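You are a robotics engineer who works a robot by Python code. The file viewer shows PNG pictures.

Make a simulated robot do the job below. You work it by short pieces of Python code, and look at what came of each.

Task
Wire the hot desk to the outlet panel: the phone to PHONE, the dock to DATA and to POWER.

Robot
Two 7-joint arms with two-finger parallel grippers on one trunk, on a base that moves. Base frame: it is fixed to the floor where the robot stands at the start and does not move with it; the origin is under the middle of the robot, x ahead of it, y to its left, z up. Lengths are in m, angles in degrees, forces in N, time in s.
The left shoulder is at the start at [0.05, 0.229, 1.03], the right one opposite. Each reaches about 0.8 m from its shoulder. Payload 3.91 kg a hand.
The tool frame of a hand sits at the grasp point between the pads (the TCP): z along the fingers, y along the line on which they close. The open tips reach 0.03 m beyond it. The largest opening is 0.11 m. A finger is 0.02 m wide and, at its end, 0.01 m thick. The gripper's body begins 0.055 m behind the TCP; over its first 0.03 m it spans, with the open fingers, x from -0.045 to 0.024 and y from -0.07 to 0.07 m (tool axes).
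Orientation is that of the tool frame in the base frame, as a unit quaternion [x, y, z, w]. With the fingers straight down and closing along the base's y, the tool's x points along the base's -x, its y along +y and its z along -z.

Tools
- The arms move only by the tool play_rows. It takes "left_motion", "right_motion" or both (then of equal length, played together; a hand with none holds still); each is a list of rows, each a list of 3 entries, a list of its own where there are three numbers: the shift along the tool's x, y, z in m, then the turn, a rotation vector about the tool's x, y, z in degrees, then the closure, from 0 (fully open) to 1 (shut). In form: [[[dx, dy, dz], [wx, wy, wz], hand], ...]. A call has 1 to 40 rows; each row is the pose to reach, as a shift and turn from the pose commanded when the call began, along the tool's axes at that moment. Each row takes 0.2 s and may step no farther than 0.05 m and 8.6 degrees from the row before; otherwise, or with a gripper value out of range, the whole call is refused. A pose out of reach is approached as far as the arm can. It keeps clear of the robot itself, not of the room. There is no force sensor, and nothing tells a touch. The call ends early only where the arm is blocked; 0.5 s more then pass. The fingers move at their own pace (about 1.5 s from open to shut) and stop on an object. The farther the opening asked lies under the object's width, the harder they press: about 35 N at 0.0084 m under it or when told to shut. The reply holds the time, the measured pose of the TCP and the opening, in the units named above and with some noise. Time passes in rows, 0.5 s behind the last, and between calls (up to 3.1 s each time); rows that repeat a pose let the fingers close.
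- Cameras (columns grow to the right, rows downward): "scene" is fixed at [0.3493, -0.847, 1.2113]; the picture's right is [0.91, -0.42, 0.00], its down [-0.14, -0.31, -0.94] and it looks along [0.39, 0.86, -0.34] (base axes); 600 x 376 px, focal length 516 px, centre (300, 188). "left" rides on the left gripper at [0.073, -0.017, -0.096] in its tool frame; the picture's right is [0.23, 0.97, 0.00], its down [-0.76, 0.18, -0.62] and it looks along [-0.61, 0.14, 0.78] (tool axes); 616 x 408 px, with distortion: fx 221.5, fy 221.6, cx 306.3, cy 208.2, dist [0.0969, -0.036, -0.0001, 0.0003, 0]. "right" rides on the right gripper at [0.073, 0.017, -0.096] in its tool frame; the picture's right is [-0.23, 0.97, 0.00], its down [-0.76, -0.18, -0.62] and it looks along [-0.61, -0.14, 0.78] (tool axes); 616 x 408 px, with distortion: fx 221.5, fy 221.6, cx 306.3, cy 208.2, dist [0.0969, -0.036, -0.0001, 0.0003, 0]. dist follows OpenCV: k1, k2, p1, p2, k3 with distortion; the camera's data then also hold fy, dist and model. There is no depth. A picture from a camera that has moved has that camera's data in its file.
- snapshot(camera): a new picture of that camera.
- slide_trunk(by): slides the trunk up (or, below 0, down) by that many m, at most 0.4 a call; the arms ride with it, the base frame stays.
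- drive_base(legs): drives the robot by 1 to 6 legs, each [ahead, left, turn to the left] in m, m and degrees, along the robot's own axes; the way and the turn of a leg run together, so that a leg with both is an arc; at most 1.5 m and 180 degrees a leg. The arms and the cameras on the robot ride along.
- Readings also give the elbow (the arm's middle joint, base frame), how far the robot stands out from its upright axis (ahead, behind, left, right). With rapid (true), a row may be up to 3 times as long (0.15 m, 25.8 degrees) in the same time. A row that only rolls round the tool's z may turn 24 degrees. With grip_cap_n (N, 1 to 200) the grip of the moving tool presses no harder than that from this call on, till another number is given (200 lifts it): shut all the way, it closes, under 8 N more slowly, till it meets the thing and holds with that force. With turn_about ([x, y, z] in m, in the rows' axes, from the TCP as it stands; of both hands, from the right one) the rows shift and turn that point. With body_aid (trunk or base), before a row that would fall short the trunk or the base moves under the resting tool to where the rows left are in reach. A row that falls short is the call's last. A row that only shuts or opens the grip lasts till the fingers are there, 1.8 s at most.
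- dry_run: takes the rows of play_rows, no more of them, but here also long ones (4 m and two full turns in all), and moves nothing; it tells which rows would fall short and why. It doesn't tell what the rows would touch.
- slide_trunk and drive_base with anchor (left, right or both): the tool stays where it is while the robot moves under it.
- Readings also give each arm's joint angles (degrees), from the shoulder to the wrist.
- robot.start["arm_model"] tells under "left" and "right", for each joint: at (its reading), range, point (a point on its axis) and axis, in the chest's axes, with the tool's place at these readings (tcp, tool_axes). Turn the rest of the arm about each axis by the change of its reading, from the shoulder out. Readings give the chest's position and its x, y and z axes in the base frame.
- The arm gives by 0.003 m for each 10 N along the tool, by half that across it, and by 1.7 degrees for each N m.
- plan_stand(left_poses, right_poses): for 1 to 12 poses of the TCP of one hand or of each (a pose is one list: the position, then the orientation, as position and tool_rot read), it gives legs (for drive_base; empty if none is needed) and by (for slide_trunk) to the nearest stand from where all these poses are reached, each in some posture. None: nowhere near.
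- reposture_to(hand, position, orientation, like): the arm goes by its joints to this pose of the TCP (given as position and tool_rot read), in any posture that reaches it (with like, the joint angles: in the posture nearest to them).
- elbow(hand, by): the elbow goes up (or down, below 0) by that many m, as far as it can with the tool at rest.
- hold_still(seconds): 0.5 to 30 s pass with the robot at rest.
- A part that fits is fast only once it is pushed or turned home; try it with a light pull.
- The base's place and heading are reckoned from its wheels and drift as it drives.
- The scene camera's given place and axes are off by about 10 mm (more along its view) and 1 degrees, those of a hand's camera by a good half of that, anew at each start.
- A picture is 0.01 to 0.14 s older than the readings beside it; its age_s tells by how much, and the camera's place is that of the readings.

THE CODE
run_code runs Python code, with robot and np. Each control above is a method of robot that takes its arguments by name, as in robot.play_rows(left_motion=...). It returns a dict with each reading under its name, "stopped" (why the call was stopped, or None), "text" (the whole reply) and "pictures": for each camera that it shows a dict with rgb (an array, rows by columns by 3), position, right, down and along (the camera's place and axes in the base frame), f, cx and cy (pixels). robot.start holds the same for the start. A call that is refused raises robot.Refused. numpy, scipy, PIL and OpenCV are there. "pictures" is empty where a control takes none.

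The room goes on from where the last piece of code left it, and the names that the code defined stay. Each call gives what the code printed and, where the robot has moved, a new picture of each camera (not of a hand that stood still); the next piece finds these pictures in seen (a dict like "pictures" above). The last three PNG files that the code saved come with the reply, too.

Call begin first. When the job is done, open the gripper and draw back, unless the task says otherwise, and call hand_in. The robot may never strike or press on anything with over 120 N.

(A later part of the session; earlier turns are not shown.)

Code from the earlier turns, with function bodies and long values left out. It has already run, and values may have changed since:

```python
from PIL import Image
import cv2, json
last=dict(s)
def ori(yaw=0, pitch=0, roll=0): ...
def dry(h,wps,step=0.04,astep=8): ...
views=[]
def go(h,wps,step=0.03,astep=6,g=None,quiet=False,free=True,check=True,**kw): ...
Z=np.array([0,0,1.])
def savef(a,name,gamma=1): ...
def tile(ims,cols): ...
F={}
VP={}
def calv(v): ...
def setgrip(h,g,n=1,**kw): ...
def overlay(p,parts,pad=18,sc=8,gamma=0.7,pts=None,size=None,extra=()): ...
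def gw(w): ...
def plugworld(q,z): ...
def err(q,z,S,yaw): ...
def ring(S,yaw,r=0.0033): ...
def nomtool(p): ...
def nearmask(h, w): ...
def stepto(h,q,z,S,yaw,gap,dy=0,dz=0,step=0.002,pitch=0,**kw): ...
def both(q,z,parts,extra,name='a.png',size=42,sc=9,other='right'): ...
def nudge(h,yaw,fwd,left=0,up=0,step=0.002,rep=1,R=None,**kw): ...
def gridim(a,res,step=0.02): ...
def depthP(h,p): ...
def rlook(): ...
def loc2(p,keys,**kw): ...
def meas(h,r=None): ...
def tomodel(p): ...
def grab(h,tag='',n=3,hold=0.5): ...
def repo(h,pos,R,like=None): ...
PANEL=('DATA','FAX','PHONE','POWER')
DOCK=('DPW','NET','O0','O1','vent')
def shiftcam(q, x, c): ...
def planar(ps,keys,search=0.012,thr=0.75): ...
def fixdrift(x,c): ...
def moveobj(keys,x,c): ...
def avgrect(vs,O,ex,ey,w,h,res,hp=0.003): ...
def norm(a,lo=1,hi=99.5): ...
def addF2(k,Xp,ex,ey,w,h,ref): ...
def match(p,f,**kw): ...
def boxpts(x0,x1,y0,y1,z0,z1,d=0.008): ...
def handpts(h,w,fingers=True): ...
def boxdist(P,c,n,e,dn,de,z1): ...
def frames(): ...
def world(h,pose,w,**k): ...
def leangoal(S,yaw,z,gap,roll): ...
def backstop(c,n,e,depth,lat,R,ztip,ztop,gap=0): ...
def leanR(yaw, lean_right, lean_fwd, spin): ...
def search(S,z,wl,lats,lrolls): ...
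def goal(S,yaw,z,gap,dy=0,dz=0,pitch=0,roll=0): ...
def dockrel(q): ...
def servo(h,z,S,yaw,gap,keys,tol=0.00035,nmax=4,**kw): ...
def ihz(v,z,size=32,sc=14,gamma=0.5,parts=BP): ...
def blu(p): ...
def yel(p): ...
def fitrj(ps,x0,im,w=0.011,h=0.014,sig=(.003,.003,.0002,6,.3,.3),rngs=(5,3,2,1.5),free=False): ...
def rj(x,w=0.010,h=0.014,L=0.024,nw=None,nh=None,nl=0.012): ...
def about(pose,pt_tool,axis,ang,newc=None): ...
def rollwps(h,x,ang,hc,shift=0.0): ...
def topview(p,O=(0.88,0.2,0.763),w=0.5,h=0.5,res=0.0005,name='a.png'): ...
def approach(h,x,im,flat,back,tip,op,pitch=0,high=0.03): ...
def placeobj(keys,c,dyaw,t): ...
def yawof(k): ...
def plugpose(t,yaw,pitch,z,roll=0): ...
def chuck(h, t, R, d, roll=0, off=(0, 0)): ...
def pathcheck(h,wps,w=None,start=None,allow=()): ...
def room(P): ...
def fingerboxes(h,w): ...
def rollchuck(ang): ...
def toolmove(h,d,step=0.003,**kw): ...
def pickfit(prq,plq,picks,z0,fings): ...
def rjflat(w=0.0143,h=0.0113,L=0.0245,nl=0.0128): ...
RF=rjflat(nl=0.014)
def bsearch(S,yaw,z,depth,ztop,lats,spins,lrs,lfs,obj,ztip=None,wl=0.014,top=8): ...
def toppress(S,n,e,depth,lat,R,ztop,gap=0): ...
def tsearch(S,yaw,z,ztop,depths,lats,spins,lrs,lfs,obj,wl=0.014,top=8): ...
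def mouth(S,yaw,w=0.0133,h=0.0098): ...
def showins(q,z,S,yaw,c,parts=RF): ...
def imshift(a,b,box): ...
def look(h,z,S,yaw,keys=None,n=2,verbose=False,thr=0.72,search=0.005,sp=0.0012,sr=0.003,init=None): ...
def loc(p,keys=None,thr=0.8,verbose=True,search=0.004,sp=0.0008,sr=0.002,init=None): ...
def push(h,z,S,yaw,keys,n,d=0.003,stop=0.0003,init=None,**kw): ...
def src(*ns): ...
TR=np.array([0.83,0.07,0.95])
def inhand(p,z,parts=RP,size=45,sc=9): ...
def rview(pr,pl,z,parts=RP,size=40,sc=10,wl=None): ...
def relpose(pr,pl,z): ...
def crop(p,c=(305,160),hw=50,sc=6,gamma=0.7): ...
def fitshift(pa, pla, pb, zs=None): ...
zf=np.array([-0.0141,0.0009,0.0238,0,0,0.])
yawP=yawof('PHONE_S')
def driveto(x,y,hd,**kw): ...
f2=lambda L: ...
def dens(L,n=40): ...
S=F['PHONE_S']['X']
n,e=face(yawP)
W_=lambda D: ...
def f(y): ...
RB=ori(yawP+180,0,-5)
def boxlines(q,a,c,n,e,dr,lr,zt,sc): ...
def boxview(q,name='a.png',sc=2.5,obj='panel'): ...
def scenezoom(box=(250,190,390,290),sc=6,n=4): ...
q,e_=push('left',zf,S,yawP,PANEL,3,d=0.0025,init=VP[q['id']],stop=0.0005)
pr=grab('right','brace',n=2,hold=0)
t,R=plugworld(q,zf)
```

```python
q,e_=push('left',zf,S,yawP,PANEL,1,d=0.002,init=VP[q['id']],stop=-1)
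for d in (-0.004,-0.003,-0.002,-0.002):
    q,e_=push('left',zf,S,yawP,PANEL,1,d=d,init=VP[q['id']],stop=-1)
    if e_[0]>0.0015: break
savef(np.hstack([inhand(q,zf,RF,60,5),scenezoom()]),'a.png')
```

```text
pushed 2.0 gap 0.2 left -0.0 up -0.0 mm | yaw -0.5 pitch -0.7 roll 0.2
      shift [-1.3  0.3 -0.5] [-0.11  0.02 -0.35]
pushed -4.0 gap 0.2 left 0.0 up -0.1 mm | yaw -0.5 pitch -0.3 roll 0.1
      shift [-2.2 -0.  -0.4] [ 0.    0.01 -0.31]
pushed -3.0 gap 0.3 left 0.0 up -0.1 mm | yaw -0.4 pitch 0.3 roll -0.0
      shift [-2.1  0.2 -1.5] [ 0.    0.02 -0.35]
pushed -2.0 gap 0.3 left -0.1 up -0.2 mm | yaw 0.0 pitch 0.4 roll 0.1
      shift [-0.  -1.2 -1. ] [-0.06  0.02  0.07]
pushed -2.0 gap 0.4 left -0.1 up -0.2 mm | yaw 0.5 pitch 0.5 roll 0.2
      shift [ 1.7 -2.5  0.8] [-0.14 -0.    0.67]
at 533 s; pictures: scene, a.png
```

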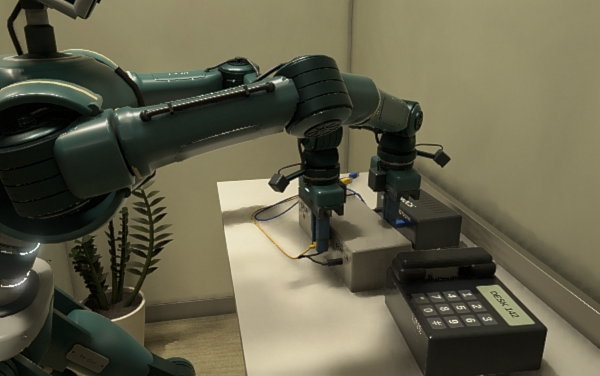

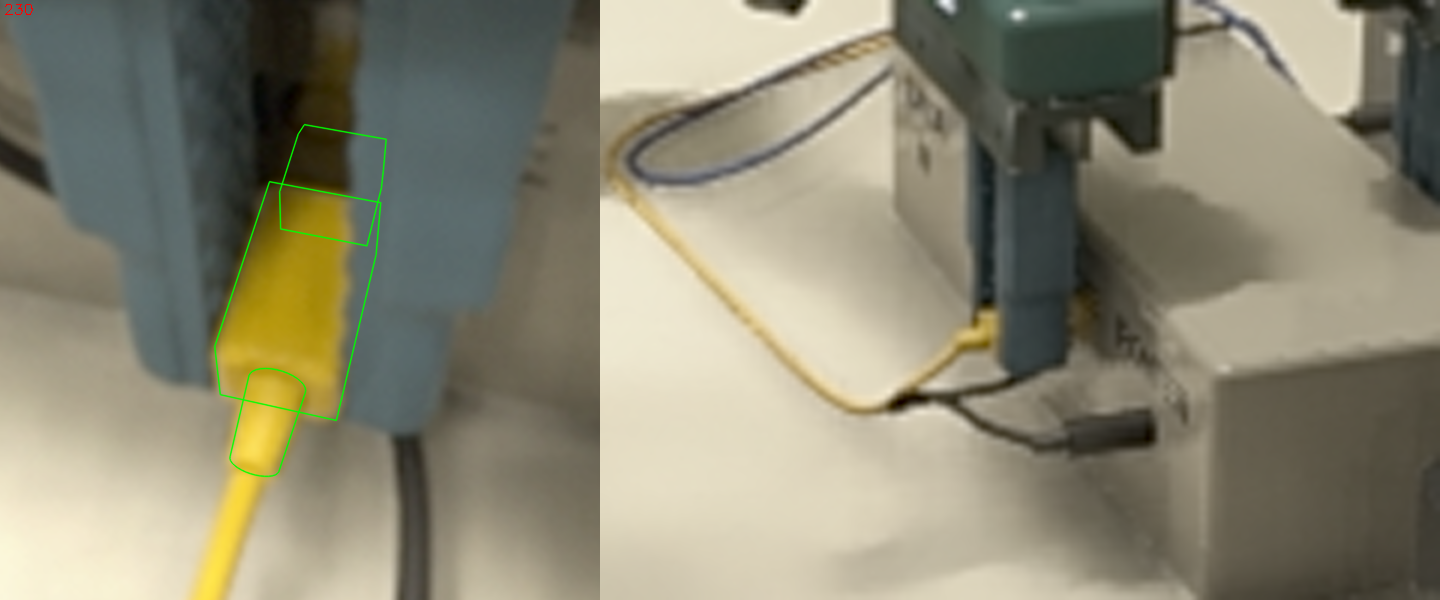

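```python
q,e_=push('left',zf,S,yawP,PANEL,1,d=0.0055,init=VP[q['id']],stop=-1)
q,e_=push('left',zf,S,yawP,PANEL,1,d=-0.002,init=VP[q['id']],stop=-1)
setgrip('left',gw(0.028))
nudge('left',yawP,-0.004,0,0.035,step=0.008)
nudge('right',yawP,0.004,0,0.0,step=0.004);nudge('right',yawP,0,0,0.06,step=0.02)
P=meas('left');wps=[(P[0]-n*0.03+Z*0.03-e*0.03,P[1])];pathcheck('left',wps);go('left',wps,step=0.02)
p1=grab('left','pan',n=2)
Image.fromarray(cv2.resize(p1['rgb'][::-1,::-1][120:],None,fx=2.5,fy=2.5,interpolation=cv2.INTER_CUBIC)).save('a.png')
savef(scenezoom((210,160,420,300),6),'b.png')
```

```text
pushed 5.5 gap 0.4 left -0.1 up -0.1 mm | yaw 0.3 pitch -0.3 roll 0.1
      shift [ 0.4 -1.1 -0.5] [-0.07  0.01  0.55]
pushed -2.0 gap 0.4 left -0.1 up -0.1 mm | yaw 0.4 pitch -0.0 roll 0.1
      shift [ 1.3 -2.8 -0.7] [-0.1   0.02  0.58]
left width 0.0278 None
left asked [-4.   0.5 35. ] got [-3.6 -1.2 35.3] rot [-0.01 -0.11 -0.  ] w 0.0278
right asked [ 4.  -0.5  0. ] got [ 3.9 -0.2  0.1] rot [ 0.    0.   -0.11] w 0.0001
right asked [ 0.  0. 60.] got [ 0.1 -1.3 59.3] rot [0. 0. 0.] w 0.0001
{'panel': 0.012}
left t 540.1 pos [ 0.6998 -0.0475  0.8896] err mm [-1.4  3.  -0.1] rot err [-0.  -0.2  0.1] w 0.0278 J [100.4, 18.3, -96.5, 101.2, -81.1, 85.1, -97.3]
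at 541 s; pictures: scene, right, left, a.png, b.png
```

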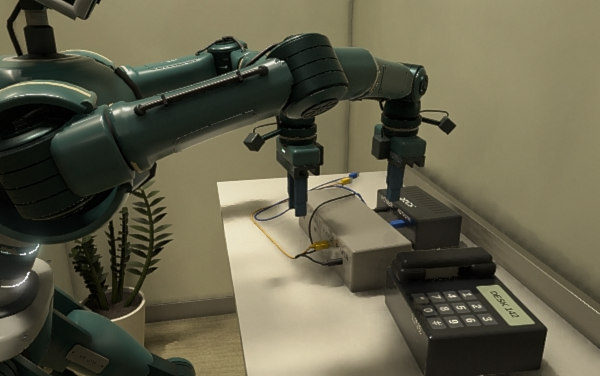

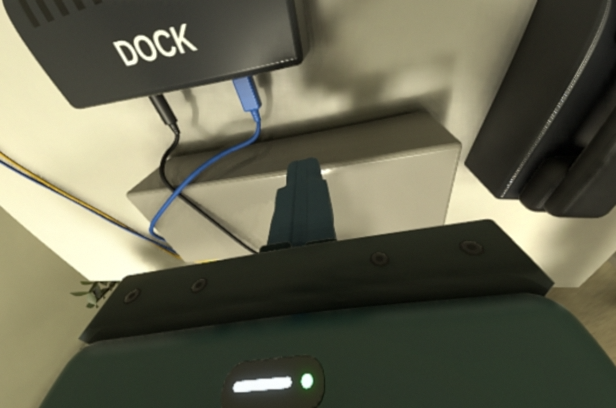

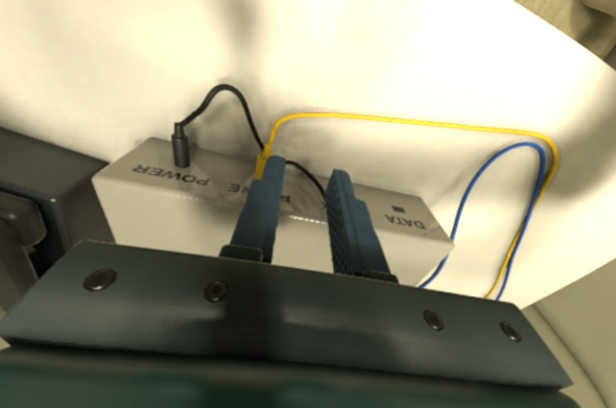

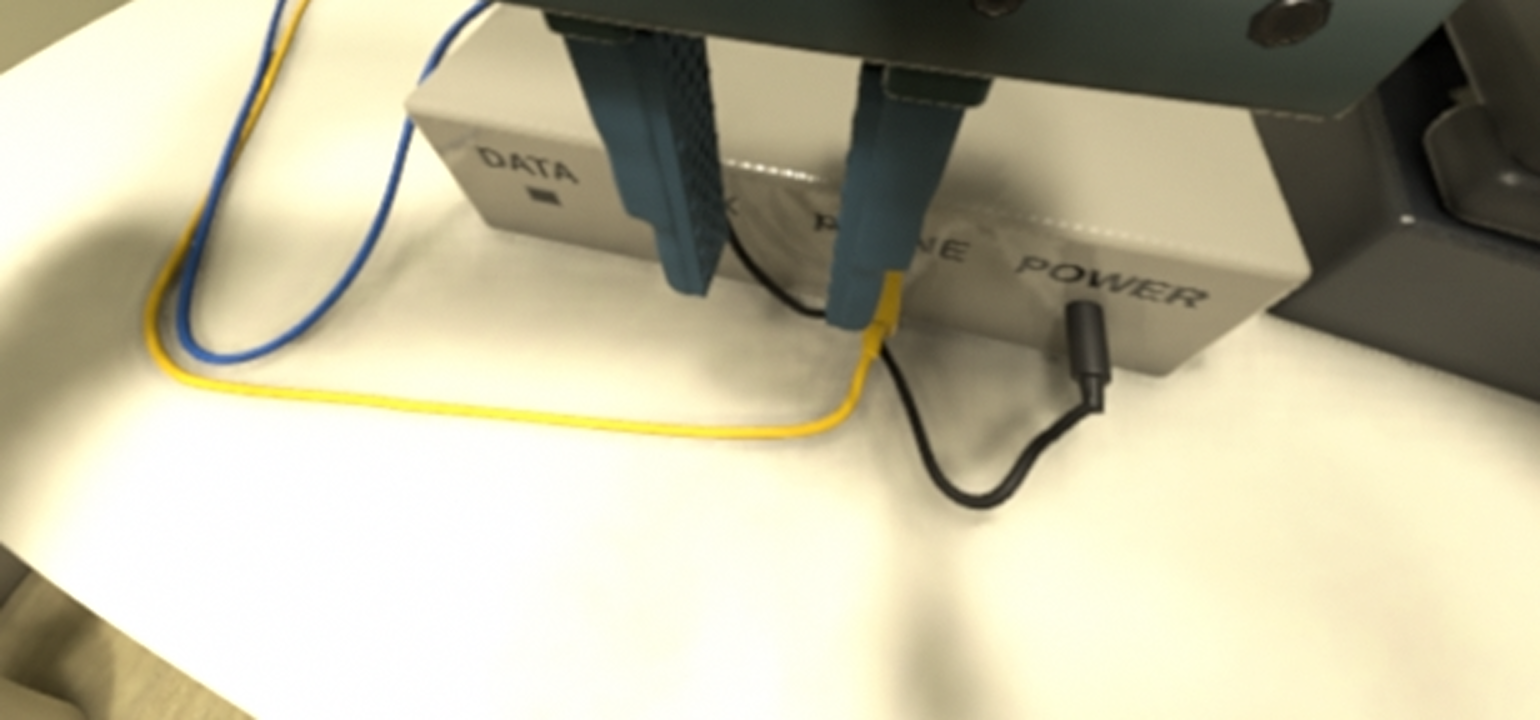

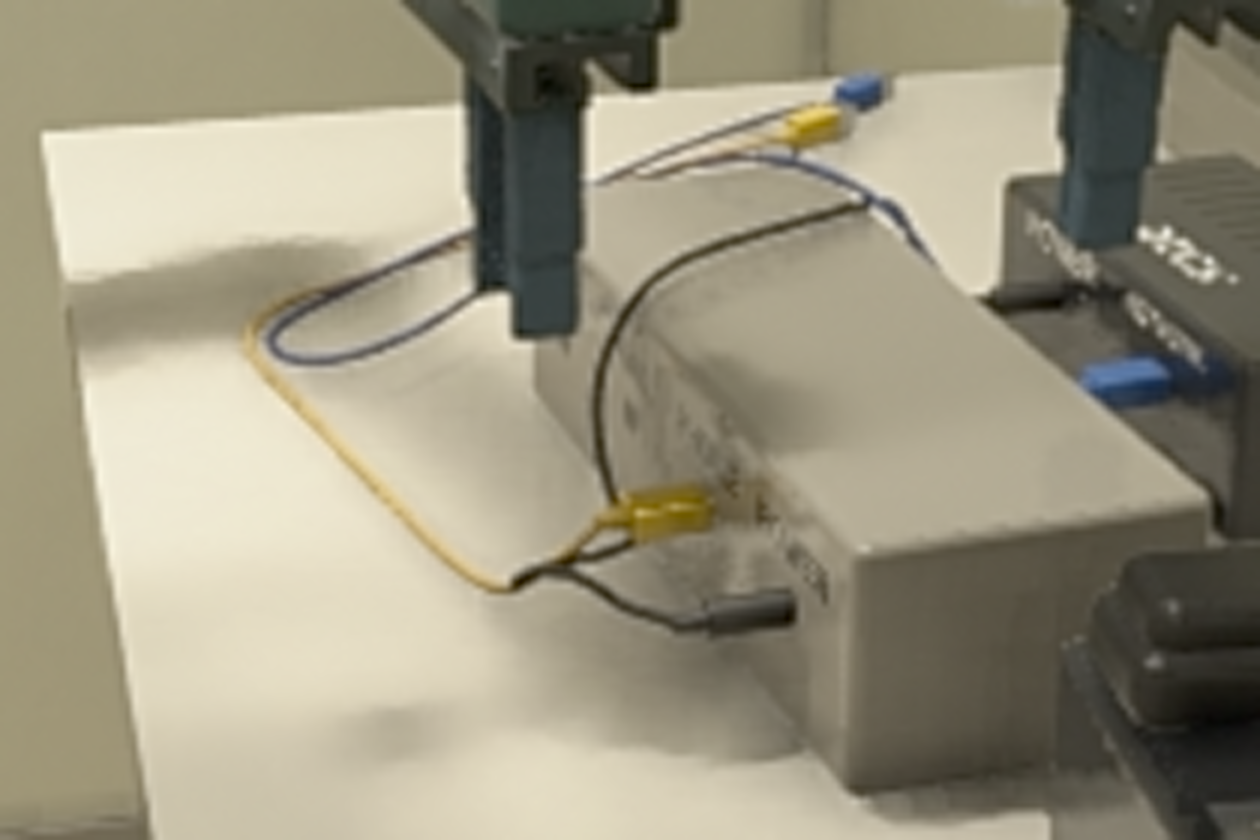

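```python
wps=[(np.array([0.685,0.02,0.885]),ori(yawP-5,0))];pathcheck('left',wps);go('left',wps,step=0.02)
p2=grab('left','pan',n=2)
wps=[(np.array([0.69,0.09,0.895]),ori(yawP-10,0))];pathcheck('left',wps);go('left',wps,step=0.02)
p3=grab('left','pan',n=2)
x,c=planar([p1,p2,p3],PANEL);moveobj(PANEL,x,c);yawP=yawof('DATA_S');print(yawP,F['DATA_S']['X'],F['PHONE_S']['X'])
savef(tile([cv2.resize(p['rgb'][::-1,::-1],None,fx=1.6,fy=1.6,interpolation=cv2.INTER_CUBIC) for p in (p2,p3)],2),'a.png')
wps=[(np.array([0.72,0.22,0.97]),ori(-10,-5))];pathcheck('left',wps);go('left',wps,step=0.03)
wps=[(np.array([0.85,-0.12,0.97]),RB),(np.array([0.69,-0.24,0.99]),RB)];pathcheck('right',wps);go('right',wps,step=0.03)
```

```text
left t 541.8 pos [0.6852 0.0174 0.8854] err mm [ 0.2 -2.6  0.4] rot err [-0.4 -0.3  0. ] w 0.0278 J [100.3, 31.4, -96.7, 114.0, -82.8, 85.0, -102.2]
left t 543.5 pos [0.6902 0.0919 0.8946] err mm [ 0.2  1.9 -0.4] rot err [-0.2  0.4  0. ] w 0.0278 J [101.6, 45.2, -96.8, 119.6, -81.8, 87.2, -115.4]
n 13 camera shift mm [ 0.53 -1.28 -0.11] yaw 0.66 med px 0.039
-7.45334298864045 [0.7641 0.0562 0.7997] [ 0.7459 -0.083   0.7996]
left t 545.7 pos [0.7202 0.2197 0.9704] err mm [ 0.2 -0.3  0.4] rot err [ 0.1 -0.3 -0.4] w 0.0278 J [110.4, 62.1, -94.1, 111.0, -72.5, 103.1, -132.3]
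right t 548.1 pos [ 0.6902 -0.2382  0.9911] err mm [0.2 1.8 1.1] rot err [ 0.2 -0.1 -0.3] w 0.0001 J [134.8, 41.5, -122.9, 106.9, -56.1, 77.4, 52.3]
at 548 s; pictures: scene, right, left, a.png
```

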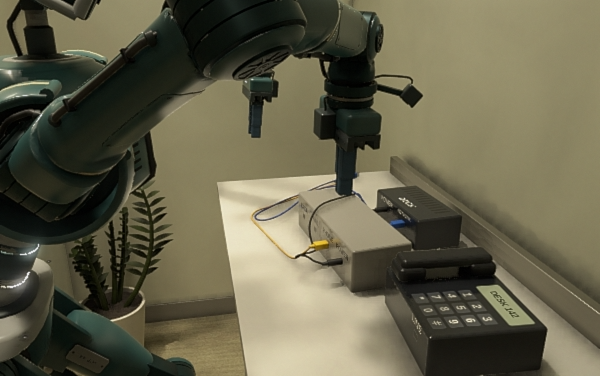

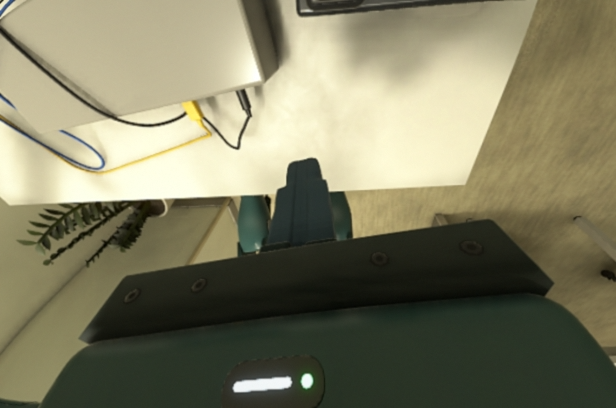

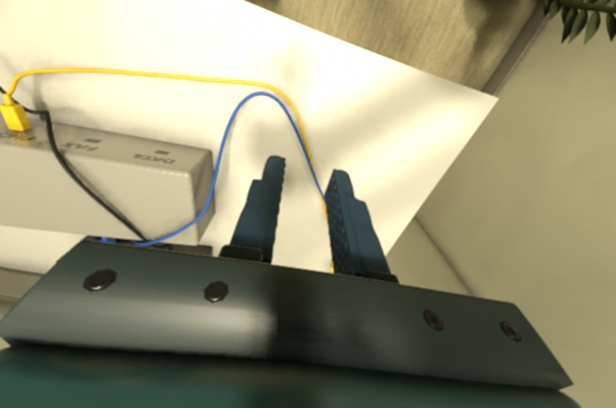

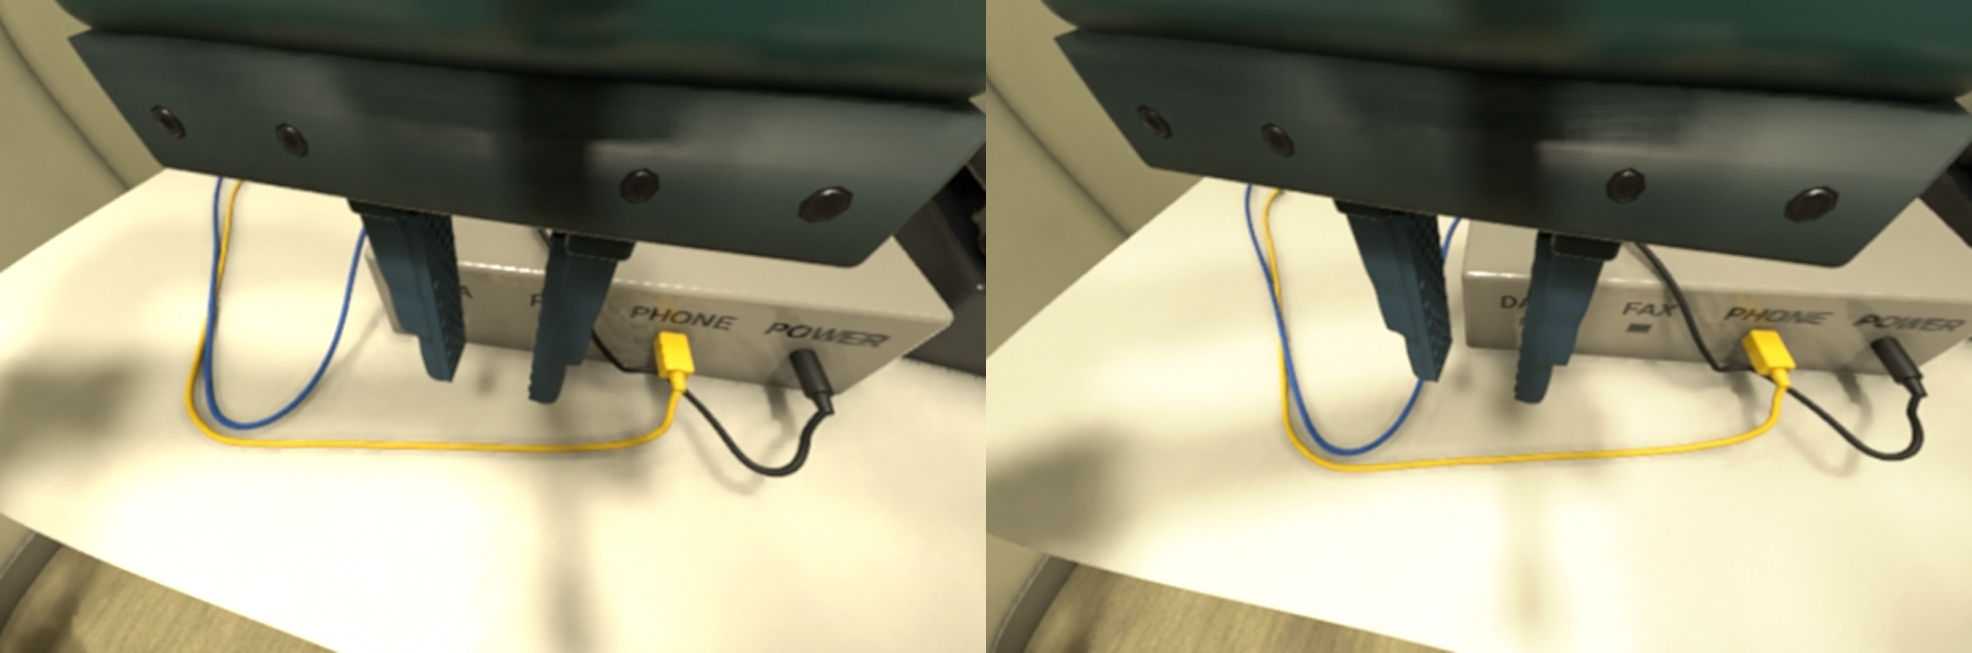

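```python
r=driveto(0.449,0.013,-4.1)
wps=[(np.array([0.88,0.06,0.93]),ori(-25,-5))];pathcheck('left',wps);go('left',wps,step=0.03)
p1=grab('left','dock',n=2)
wps=[(np.array([0.87,0.12,0.92]),ori(-30,0))];pathcheck('left',wps);go('left',wps,step=0.03)
p2=grab('left','dock',n=2);pr=grab('right','dock',n=2,hold=0)
x,c=planar([p1,p2,pr],DOCK,search=0.016)
savef(tile([cv2.resize(p['rgb'][::-1,::-1],None,fx=1.6,fy=1.6,interpolation=cv2.INTER_CUBIC) for p in (p1,p2)],2),'a.png')
```

```text
leg [0.152 0.045 3.2  ]
None [0.4548, 0.0205, -3.9]
left t 549.7 pos [0.8677 0.271  0.9707] err mm [0. 0. 0.] rot err [0. 0. 0.] w 0.0278 J [110.4, 62.0, -94.1, 111.0, -72.5, 103.1, -132.2]
right t 549.7 pos [ 0.8632 -0.1868  0.9906] err mm [0. 0. 0.] rot err [0. 0. 0.] w 0.0001 J [134.7, 41.4, -122.8, 106.7, -55.9, 77.6, 52.2]
left t 552.5 pos [0.8777 0.0613 0.9298] err mm [-2.3  1.3 -0.2] rot err [0.3 0.2 0.2] w 0.0278 J [103.3, 26.1, -93.9, 99.8, -73.8, 93.2, -127.1]
left t 554.1 pos [0.8719 0.1186 0.9195] err mm [ 1.9 -1.4 -0.5] rot err [-0.3 -0.2 -0.1] w 0.0278 J [102.4, 39.4, -93.7, 112.0, -79.8, 90.0, -133.5]
n 11 camera shift mm [-3.84 -0.46  0.36] yaw 0.14 med px 0.115
at 555 s; pictures: scene, right, left, a.png
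```

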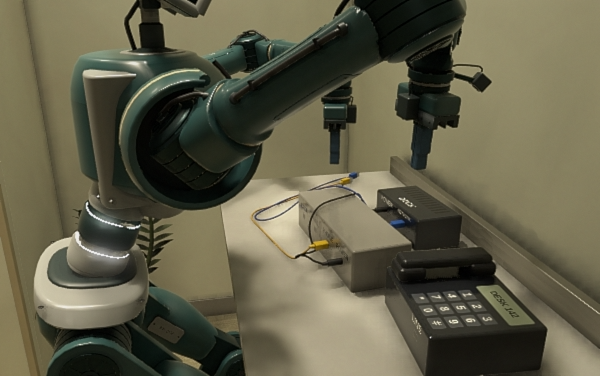

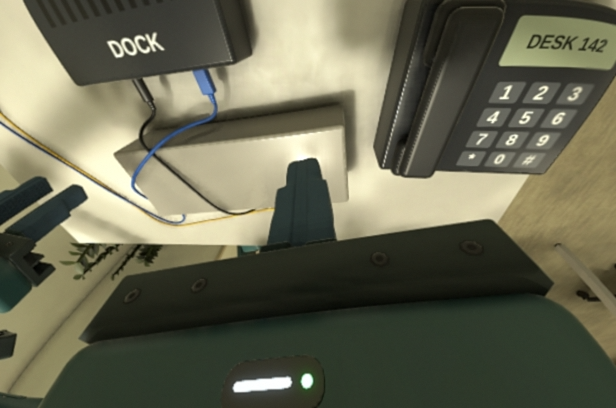

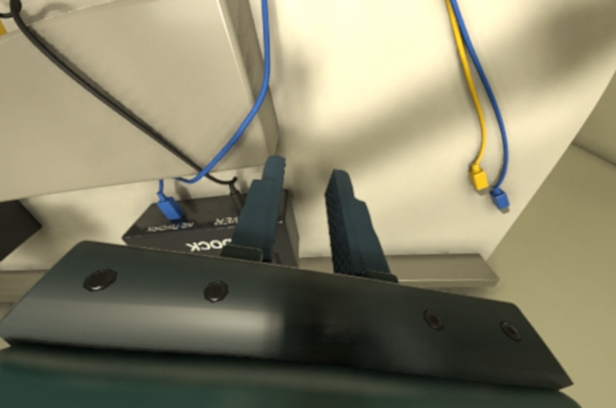

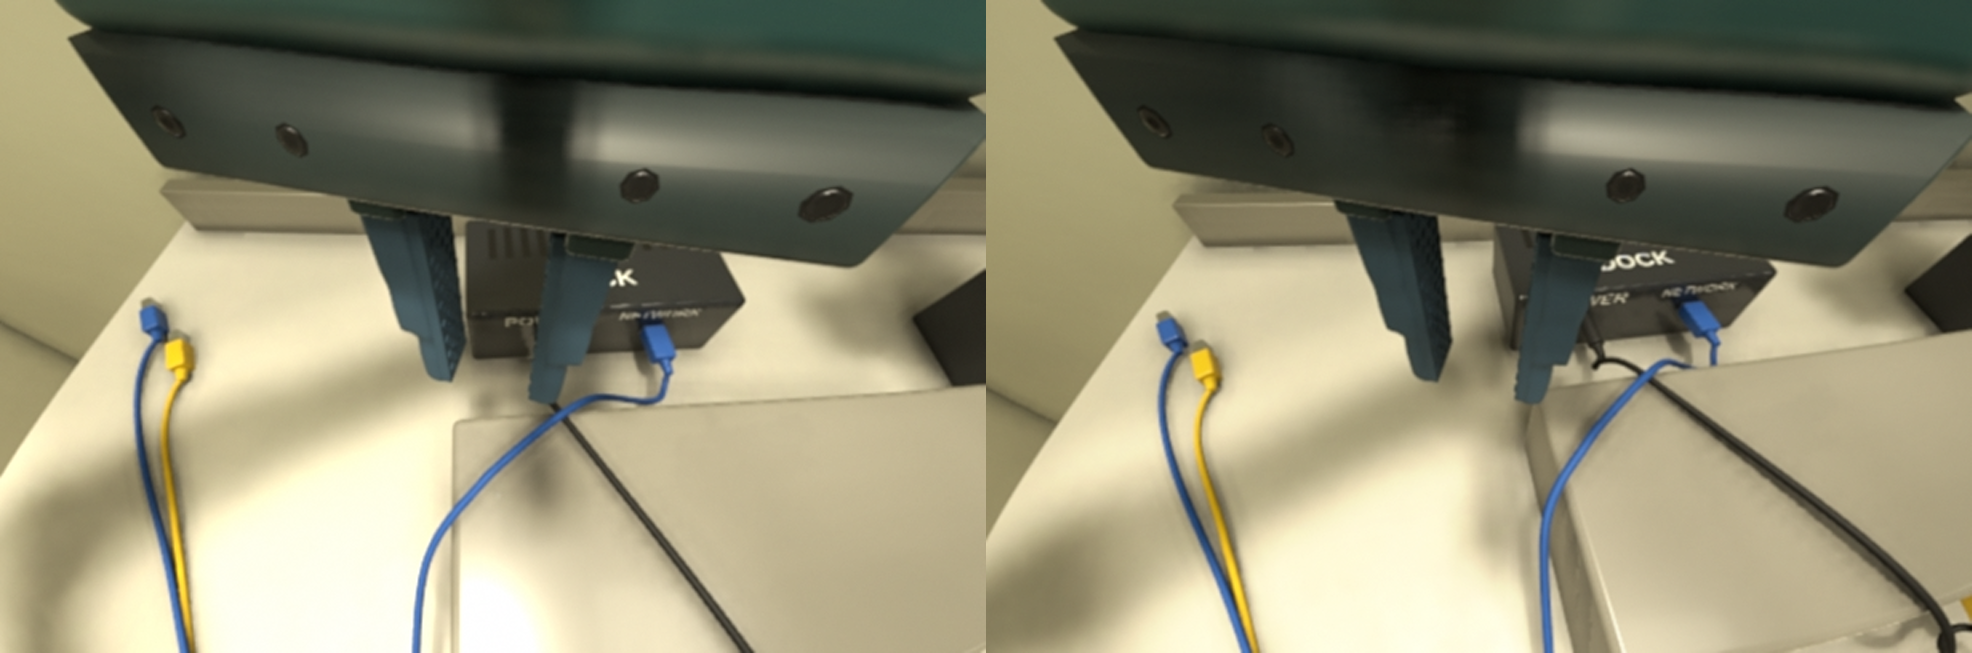

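```python
fixdrift(x,c)
wps=[(np.array([1.0,0.30,0.88]),ori(15,0))];pathcheck('left',wps);go('left',wps,step=0.03)
x,z0=approach('left',[1.055,0.335,0.767,22,0,0],blu,False,0.014,0.0015,0.026)
Image.fromarray(cv2.resize(views[-1]['rgb'][::-1,::-1],None,fx=2,fy=2,interpolation=cv2.INTER_CUBIC)).save('b.png')
```

```text
left t 556.7 pos [0.9998 0.302  0.879 ] err mm [-0.2  2.  -1. ] rot err [0.1 0.1 0. ] w 0.0278 J [97.9, 51.1, -99.0, 82.3, -84.8, 88.1, -130.2]
left width 0.0255 None
{'desk': 0.031}
left t 558.8 pos [1.0425 0.3278 0.8216] err mm [ 0.2 -1.1  0.1] rot err [-0.   0.1 -0.2] w 0.0255 J [90.6, 45.4, -99.6, 65.9, -85.7, 82.0, -133.8]
plug [ 1.0545  0.3361  0.767  22.3307  0.0356  0.2123] 0.103 72 move [ -2.6   0.9 -29.5] [ 0.2 -0.2  0.5]
plug [ 1.052   0.3364  0.767  21.7518  0.0374  0.081 ] 0.259 82 move [ -0.9  -0.3 -14.9] [ 0.2  0.3 -0.6]
in tool [-0.0139  0.0002  0.0252 -1.0952 -0.2091  0.2427] 0.249 85
at 562 s; pictures: scene, left, a.png, b.png
```

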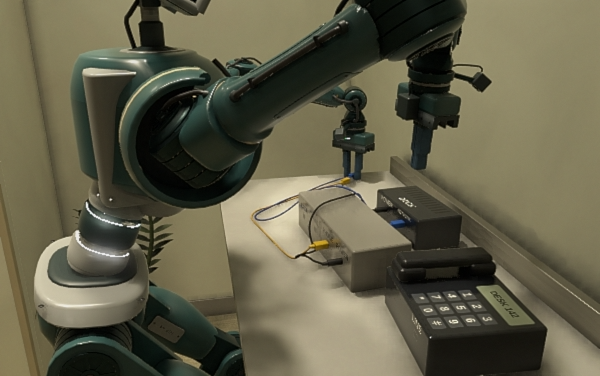

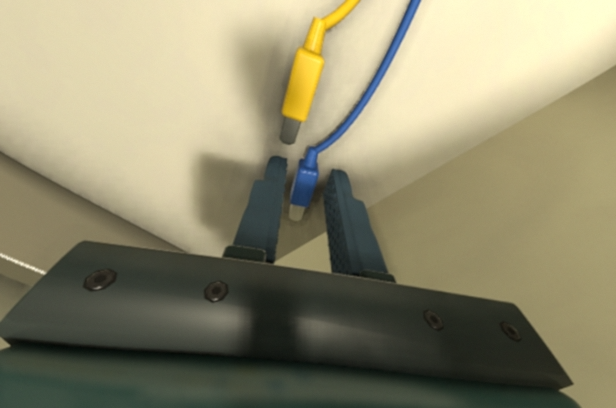

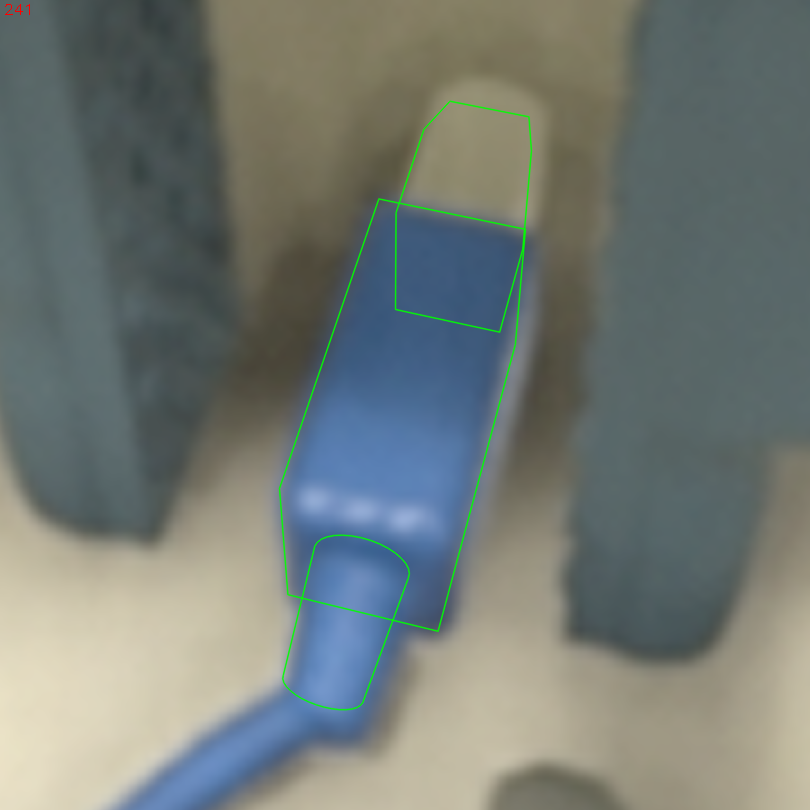

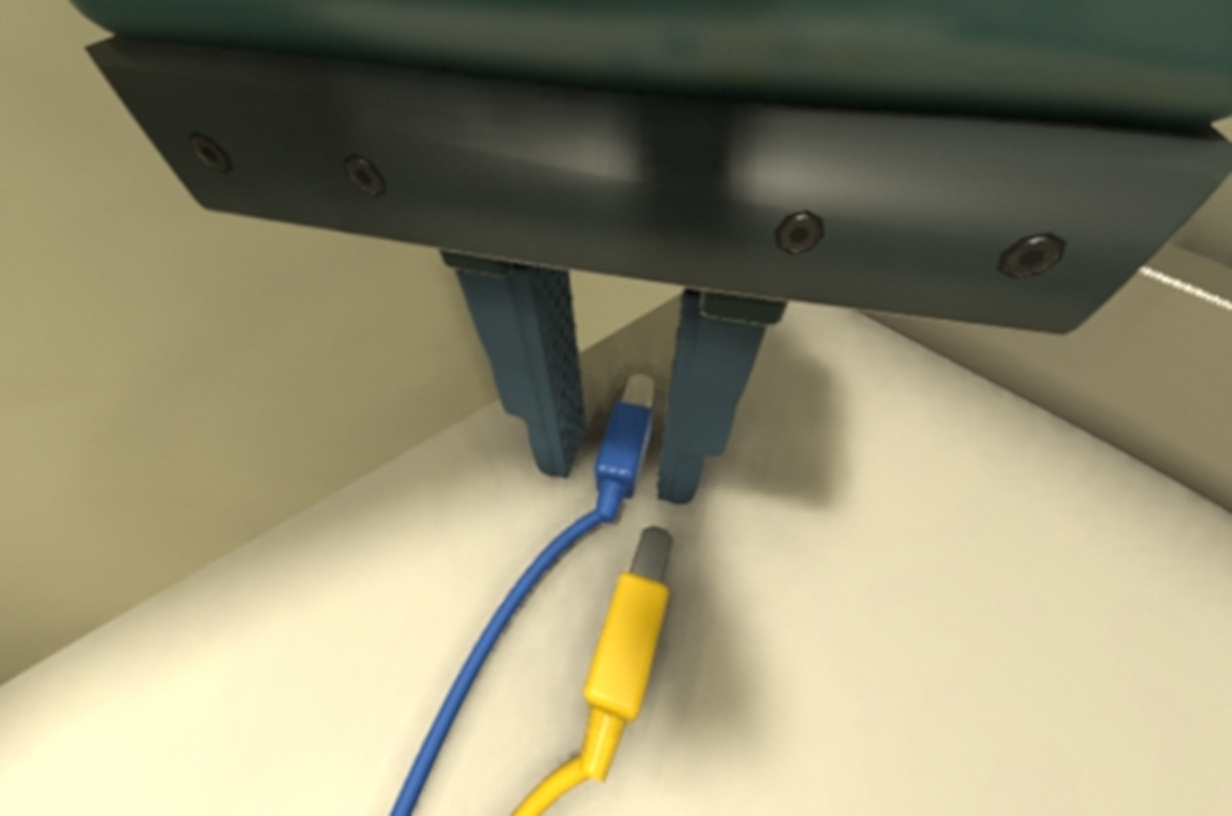

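```python
setgrip('left',1.0);assert 0.009<last['left_grip_width']<0.013
P=meas('left');zpick=P[0][2]
wps=[(P[0]+np.array([-0.012,-0.005,0.075]),P[1]),(np.array([1.035,0.17,zpick+0.075]),ori(-3,0)),(np.array([1.046,0.185,zpick+0.012]),ori(-2,0))]
pathcheck('left',wps);go('left',wps,step=0.018)
P=meas('left');print(P[0][2]-zpick)
nudge('left',0,0,0,-(P[0][2]-zpick)+0.0008,step=0.004)
setgrip('left',gw(0.03))
nudge('left',0,0,0,0.05,step=0.015)
wps=[(np.array([0.87,0.22,0.98]),ori(-5,-12))];pathcheck('left',wps);go('left',wps,step=0.03)
setgrip('left',0)
p=grab('left','ov',n=2);topview(p,O=(0.88,0.17,0.763),w=0.5,h=0.5,res=0.0005,name='a.png')
```

```text
left width 0.0107 None
{'desk': 0.009}
{'desk': 0.014}
left t 567.9 pos [1.0456 0.1824 0.8025] err mm [-0.4 -2.6 -1.1] rot err [ 0.   0.3 -0. ] w 0.0107 J [89.1, 29.5, -99.6, 65.4, -86.3, 80.7, -142.2]
0.01090000000000002
left asked [  0.    0.  -10.1] got [ 0.3  1.1 -9.7] rot [0. 0. 0.] w 0.0107
left width 0.0294 None
left asked [ 0.  0. 50.] got [ 1.4 -0.5 51.7] rot [0. 0. 0.] w 0.0294
left t 573.4 pos [0.8691 0.2201 0.9771] err mm [-0.9  0.1 -2.9] rot err [-0.1 -0.5 -0. ] w 0.0294 J [108.9, 51.3, -93.3, 104.4, -66.2, 104.8, -125.1]
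left width 0.1095 None
at 575 s; pictures: scene, left, a.png
```

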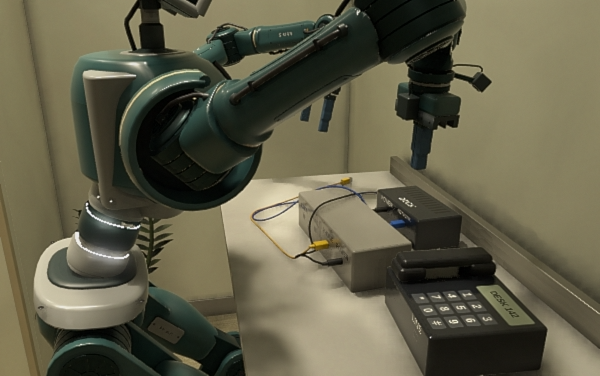

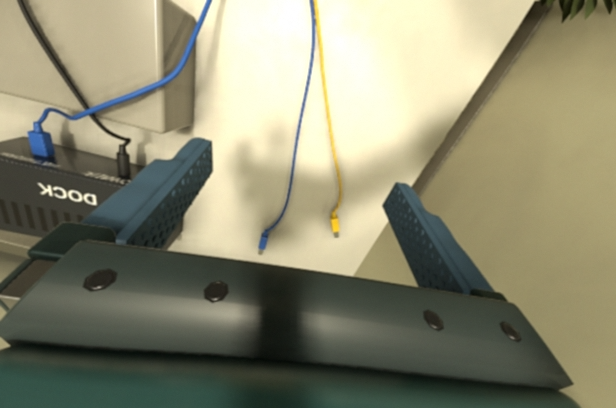

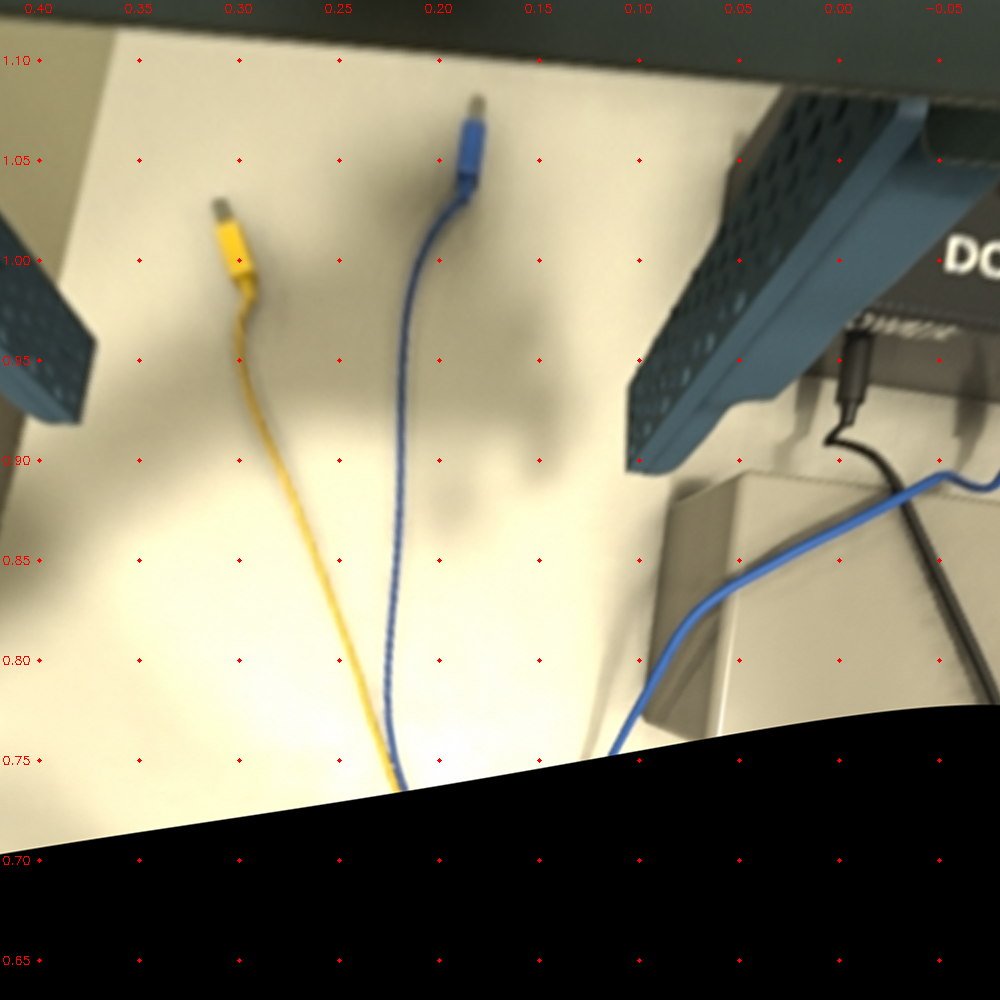

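```python
wps=[(np.array([0.84,0.20,0.92]),ori(-5,-30))];pathcheck('left',wps)
print(dry('left',wps))
wps=[(np.array([0.78,0.17,0.92]),ori(-45,-12))];pathcheck('left',wps);go('left',wps,step=0.03)
p=grab('left','ov',n=2);topview(p,O=(0.74,0.17,0.763),w=0.3,h=0.26,res=0.0003,name='a.png')
savef(scenezoom((230,170,380,270),8),'b.png')
```

```text
every row is in reach
left t 577.1 pos [0.7776 0.1697 0.9227] err mm [-2.4 -0.3  2.7] rot err [ 0.2 -0.  -0.1] w 0.1095 J [103.8, 46.4, -92.9, 126.3, -70.6, 99.7, -140.6]
at 578 s; pictures: scene, left, a.png, b.png
```

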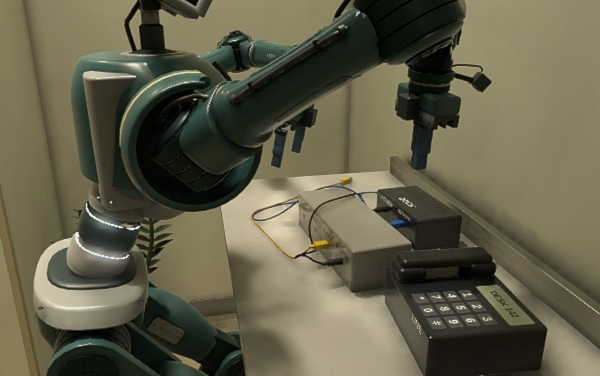

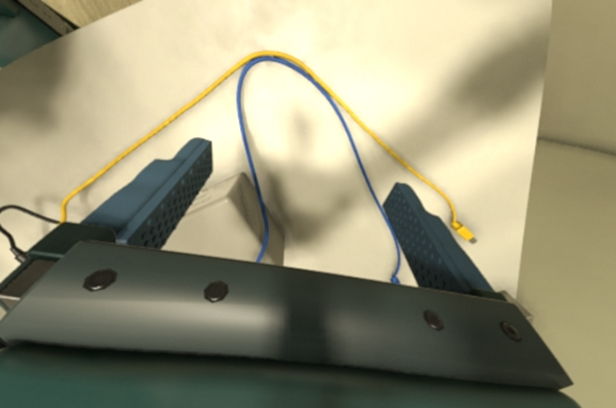

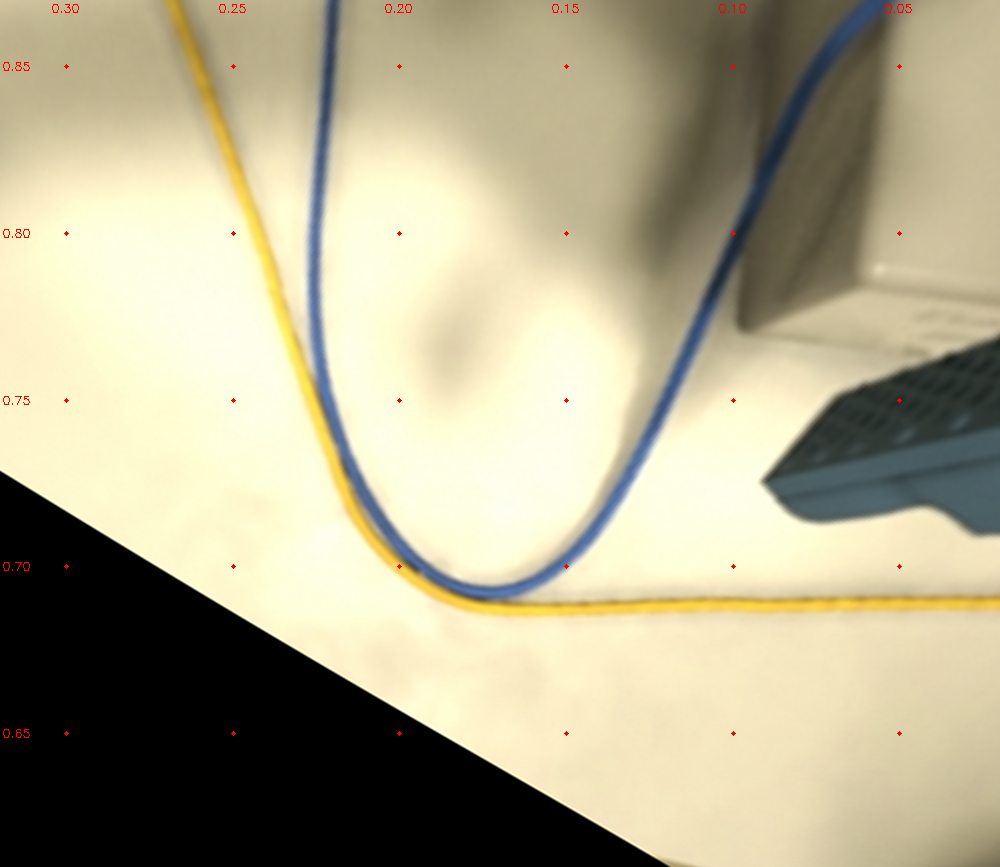

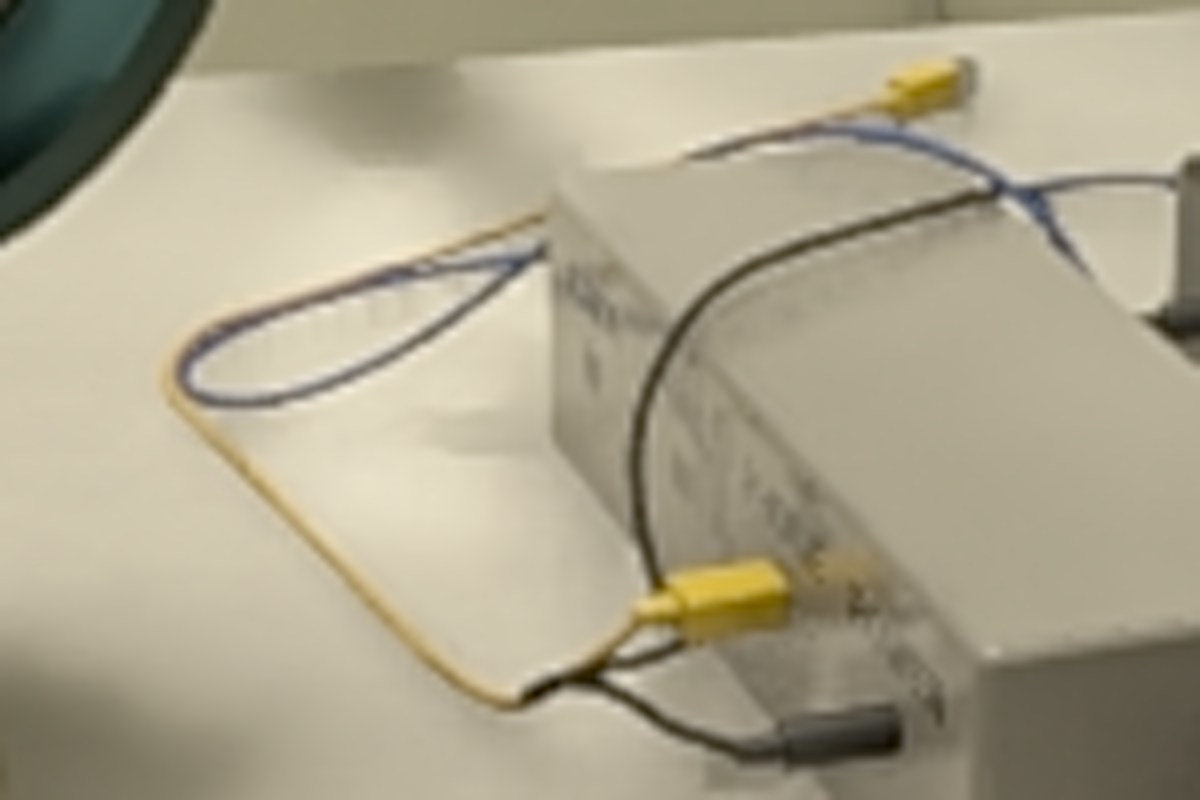

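```python
setgrip('left',gw(0.026))
wps=[(np.array([0.96,0.28,0.88]),ori(12,0))];pathcheck('left',wps);go('left',wps,step=0.03)
x,z0=approach('left',[1.013,0.301,0.767,17,0,0],yel,False,0.014,0.0015,0.026)
assert abs(z0[0]+0.014)<0.0015 and abs(z0[1]-0.0009)<0.0015 and abs(z0[2]-0.0245)<0.002
setgrip('left',1.0);assert 0.009<last['left_grip_width']<0.013
z=np.array([-0.0149,0.0009,0.0256,0,0,0.])
P=meas('left');wps=[(P[0]+np.array([-0.06,0.0,0.07]),P[1]),plugpose([0.86,0.27,0.94],0,10,z)]
pathcheck('left',wps);go('left',wps,step=0.02,astep=5)
s1=scenezoom((200,120,420,300),4)
wps=[plugpose([0.82,0.17,0.98],-30,20,z),plugpose(TR,-55,25,z)]
pathcheck('left',wps);go('left',wps,step=0.02,astep=5)
pl=grab('left','tr',n=2)
savef(tile([inhand(pl,z),inhand(views[192],z)],2),'a.png');savef(tile([s1,scenezoom((200,120,420,300),4)],2),'b.png')
```

```text
left width 0.0263 None
left t 581.4 pos [0.9617 0.2799 0.8748] err mm [ 1.7 -0.1 -5.2] rot err [-0.2  0.4  0.1] w 0.0263 J [97.2, 54.8, -96.9, 93.7, -85.4, 88.9, -125.1]
left width 0.0263 None
{'desk': 0.031}
left t 583.1 pos [0.9985 0.2966 0.8235] err mm [-1.4  0.6  2. ] rot err [-0.1 -0.  -0. ] w 0.0263 J [91.3, 50.6, -99.1, 82.4, -88.0, 82.0, -127.3]
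plug [ 1.0113  0.3038  0.767  18.1432 -0.0239 -0.2618] 0.111 76 move [ -1.5   1.8 -33.1] [0.1 0.1 1.2]
plug [ 1.0106  0.3038  0.767  18.1919 -0.0265 -0.2283] 0.1 83 move [ -1.   -0.2 -12.7] [-0.  -0.3 -0.1]
in tool [-0.0147  0.0007  0.0244 -0.0877  0.2124 -0.2028] 0.103 86
left width 0.0107 None
{'desk': 0.009}
left t 590.9 pos [0.8401 0.2678 0.9626] err mm [-0.7 -1.3 -0. ] rot err [ 0.5 -0.1 -0.2] w 0.0107 J [111.6, 70.0, -92.0, 127.1, -82.1, 95.6, -119.0]
left t 594.1 pos [0.8178 0.0891 0.9675] err mm [ 2.5 -0.3  0.6] rot err [-0.3 -0.2 -0.1] w 0.0107 J [106.8, 50.1, -86.3, 132.4, -84.7, 73.4, -146.0]
at 595 s; pictures: scene, left, a.png, b.png
```

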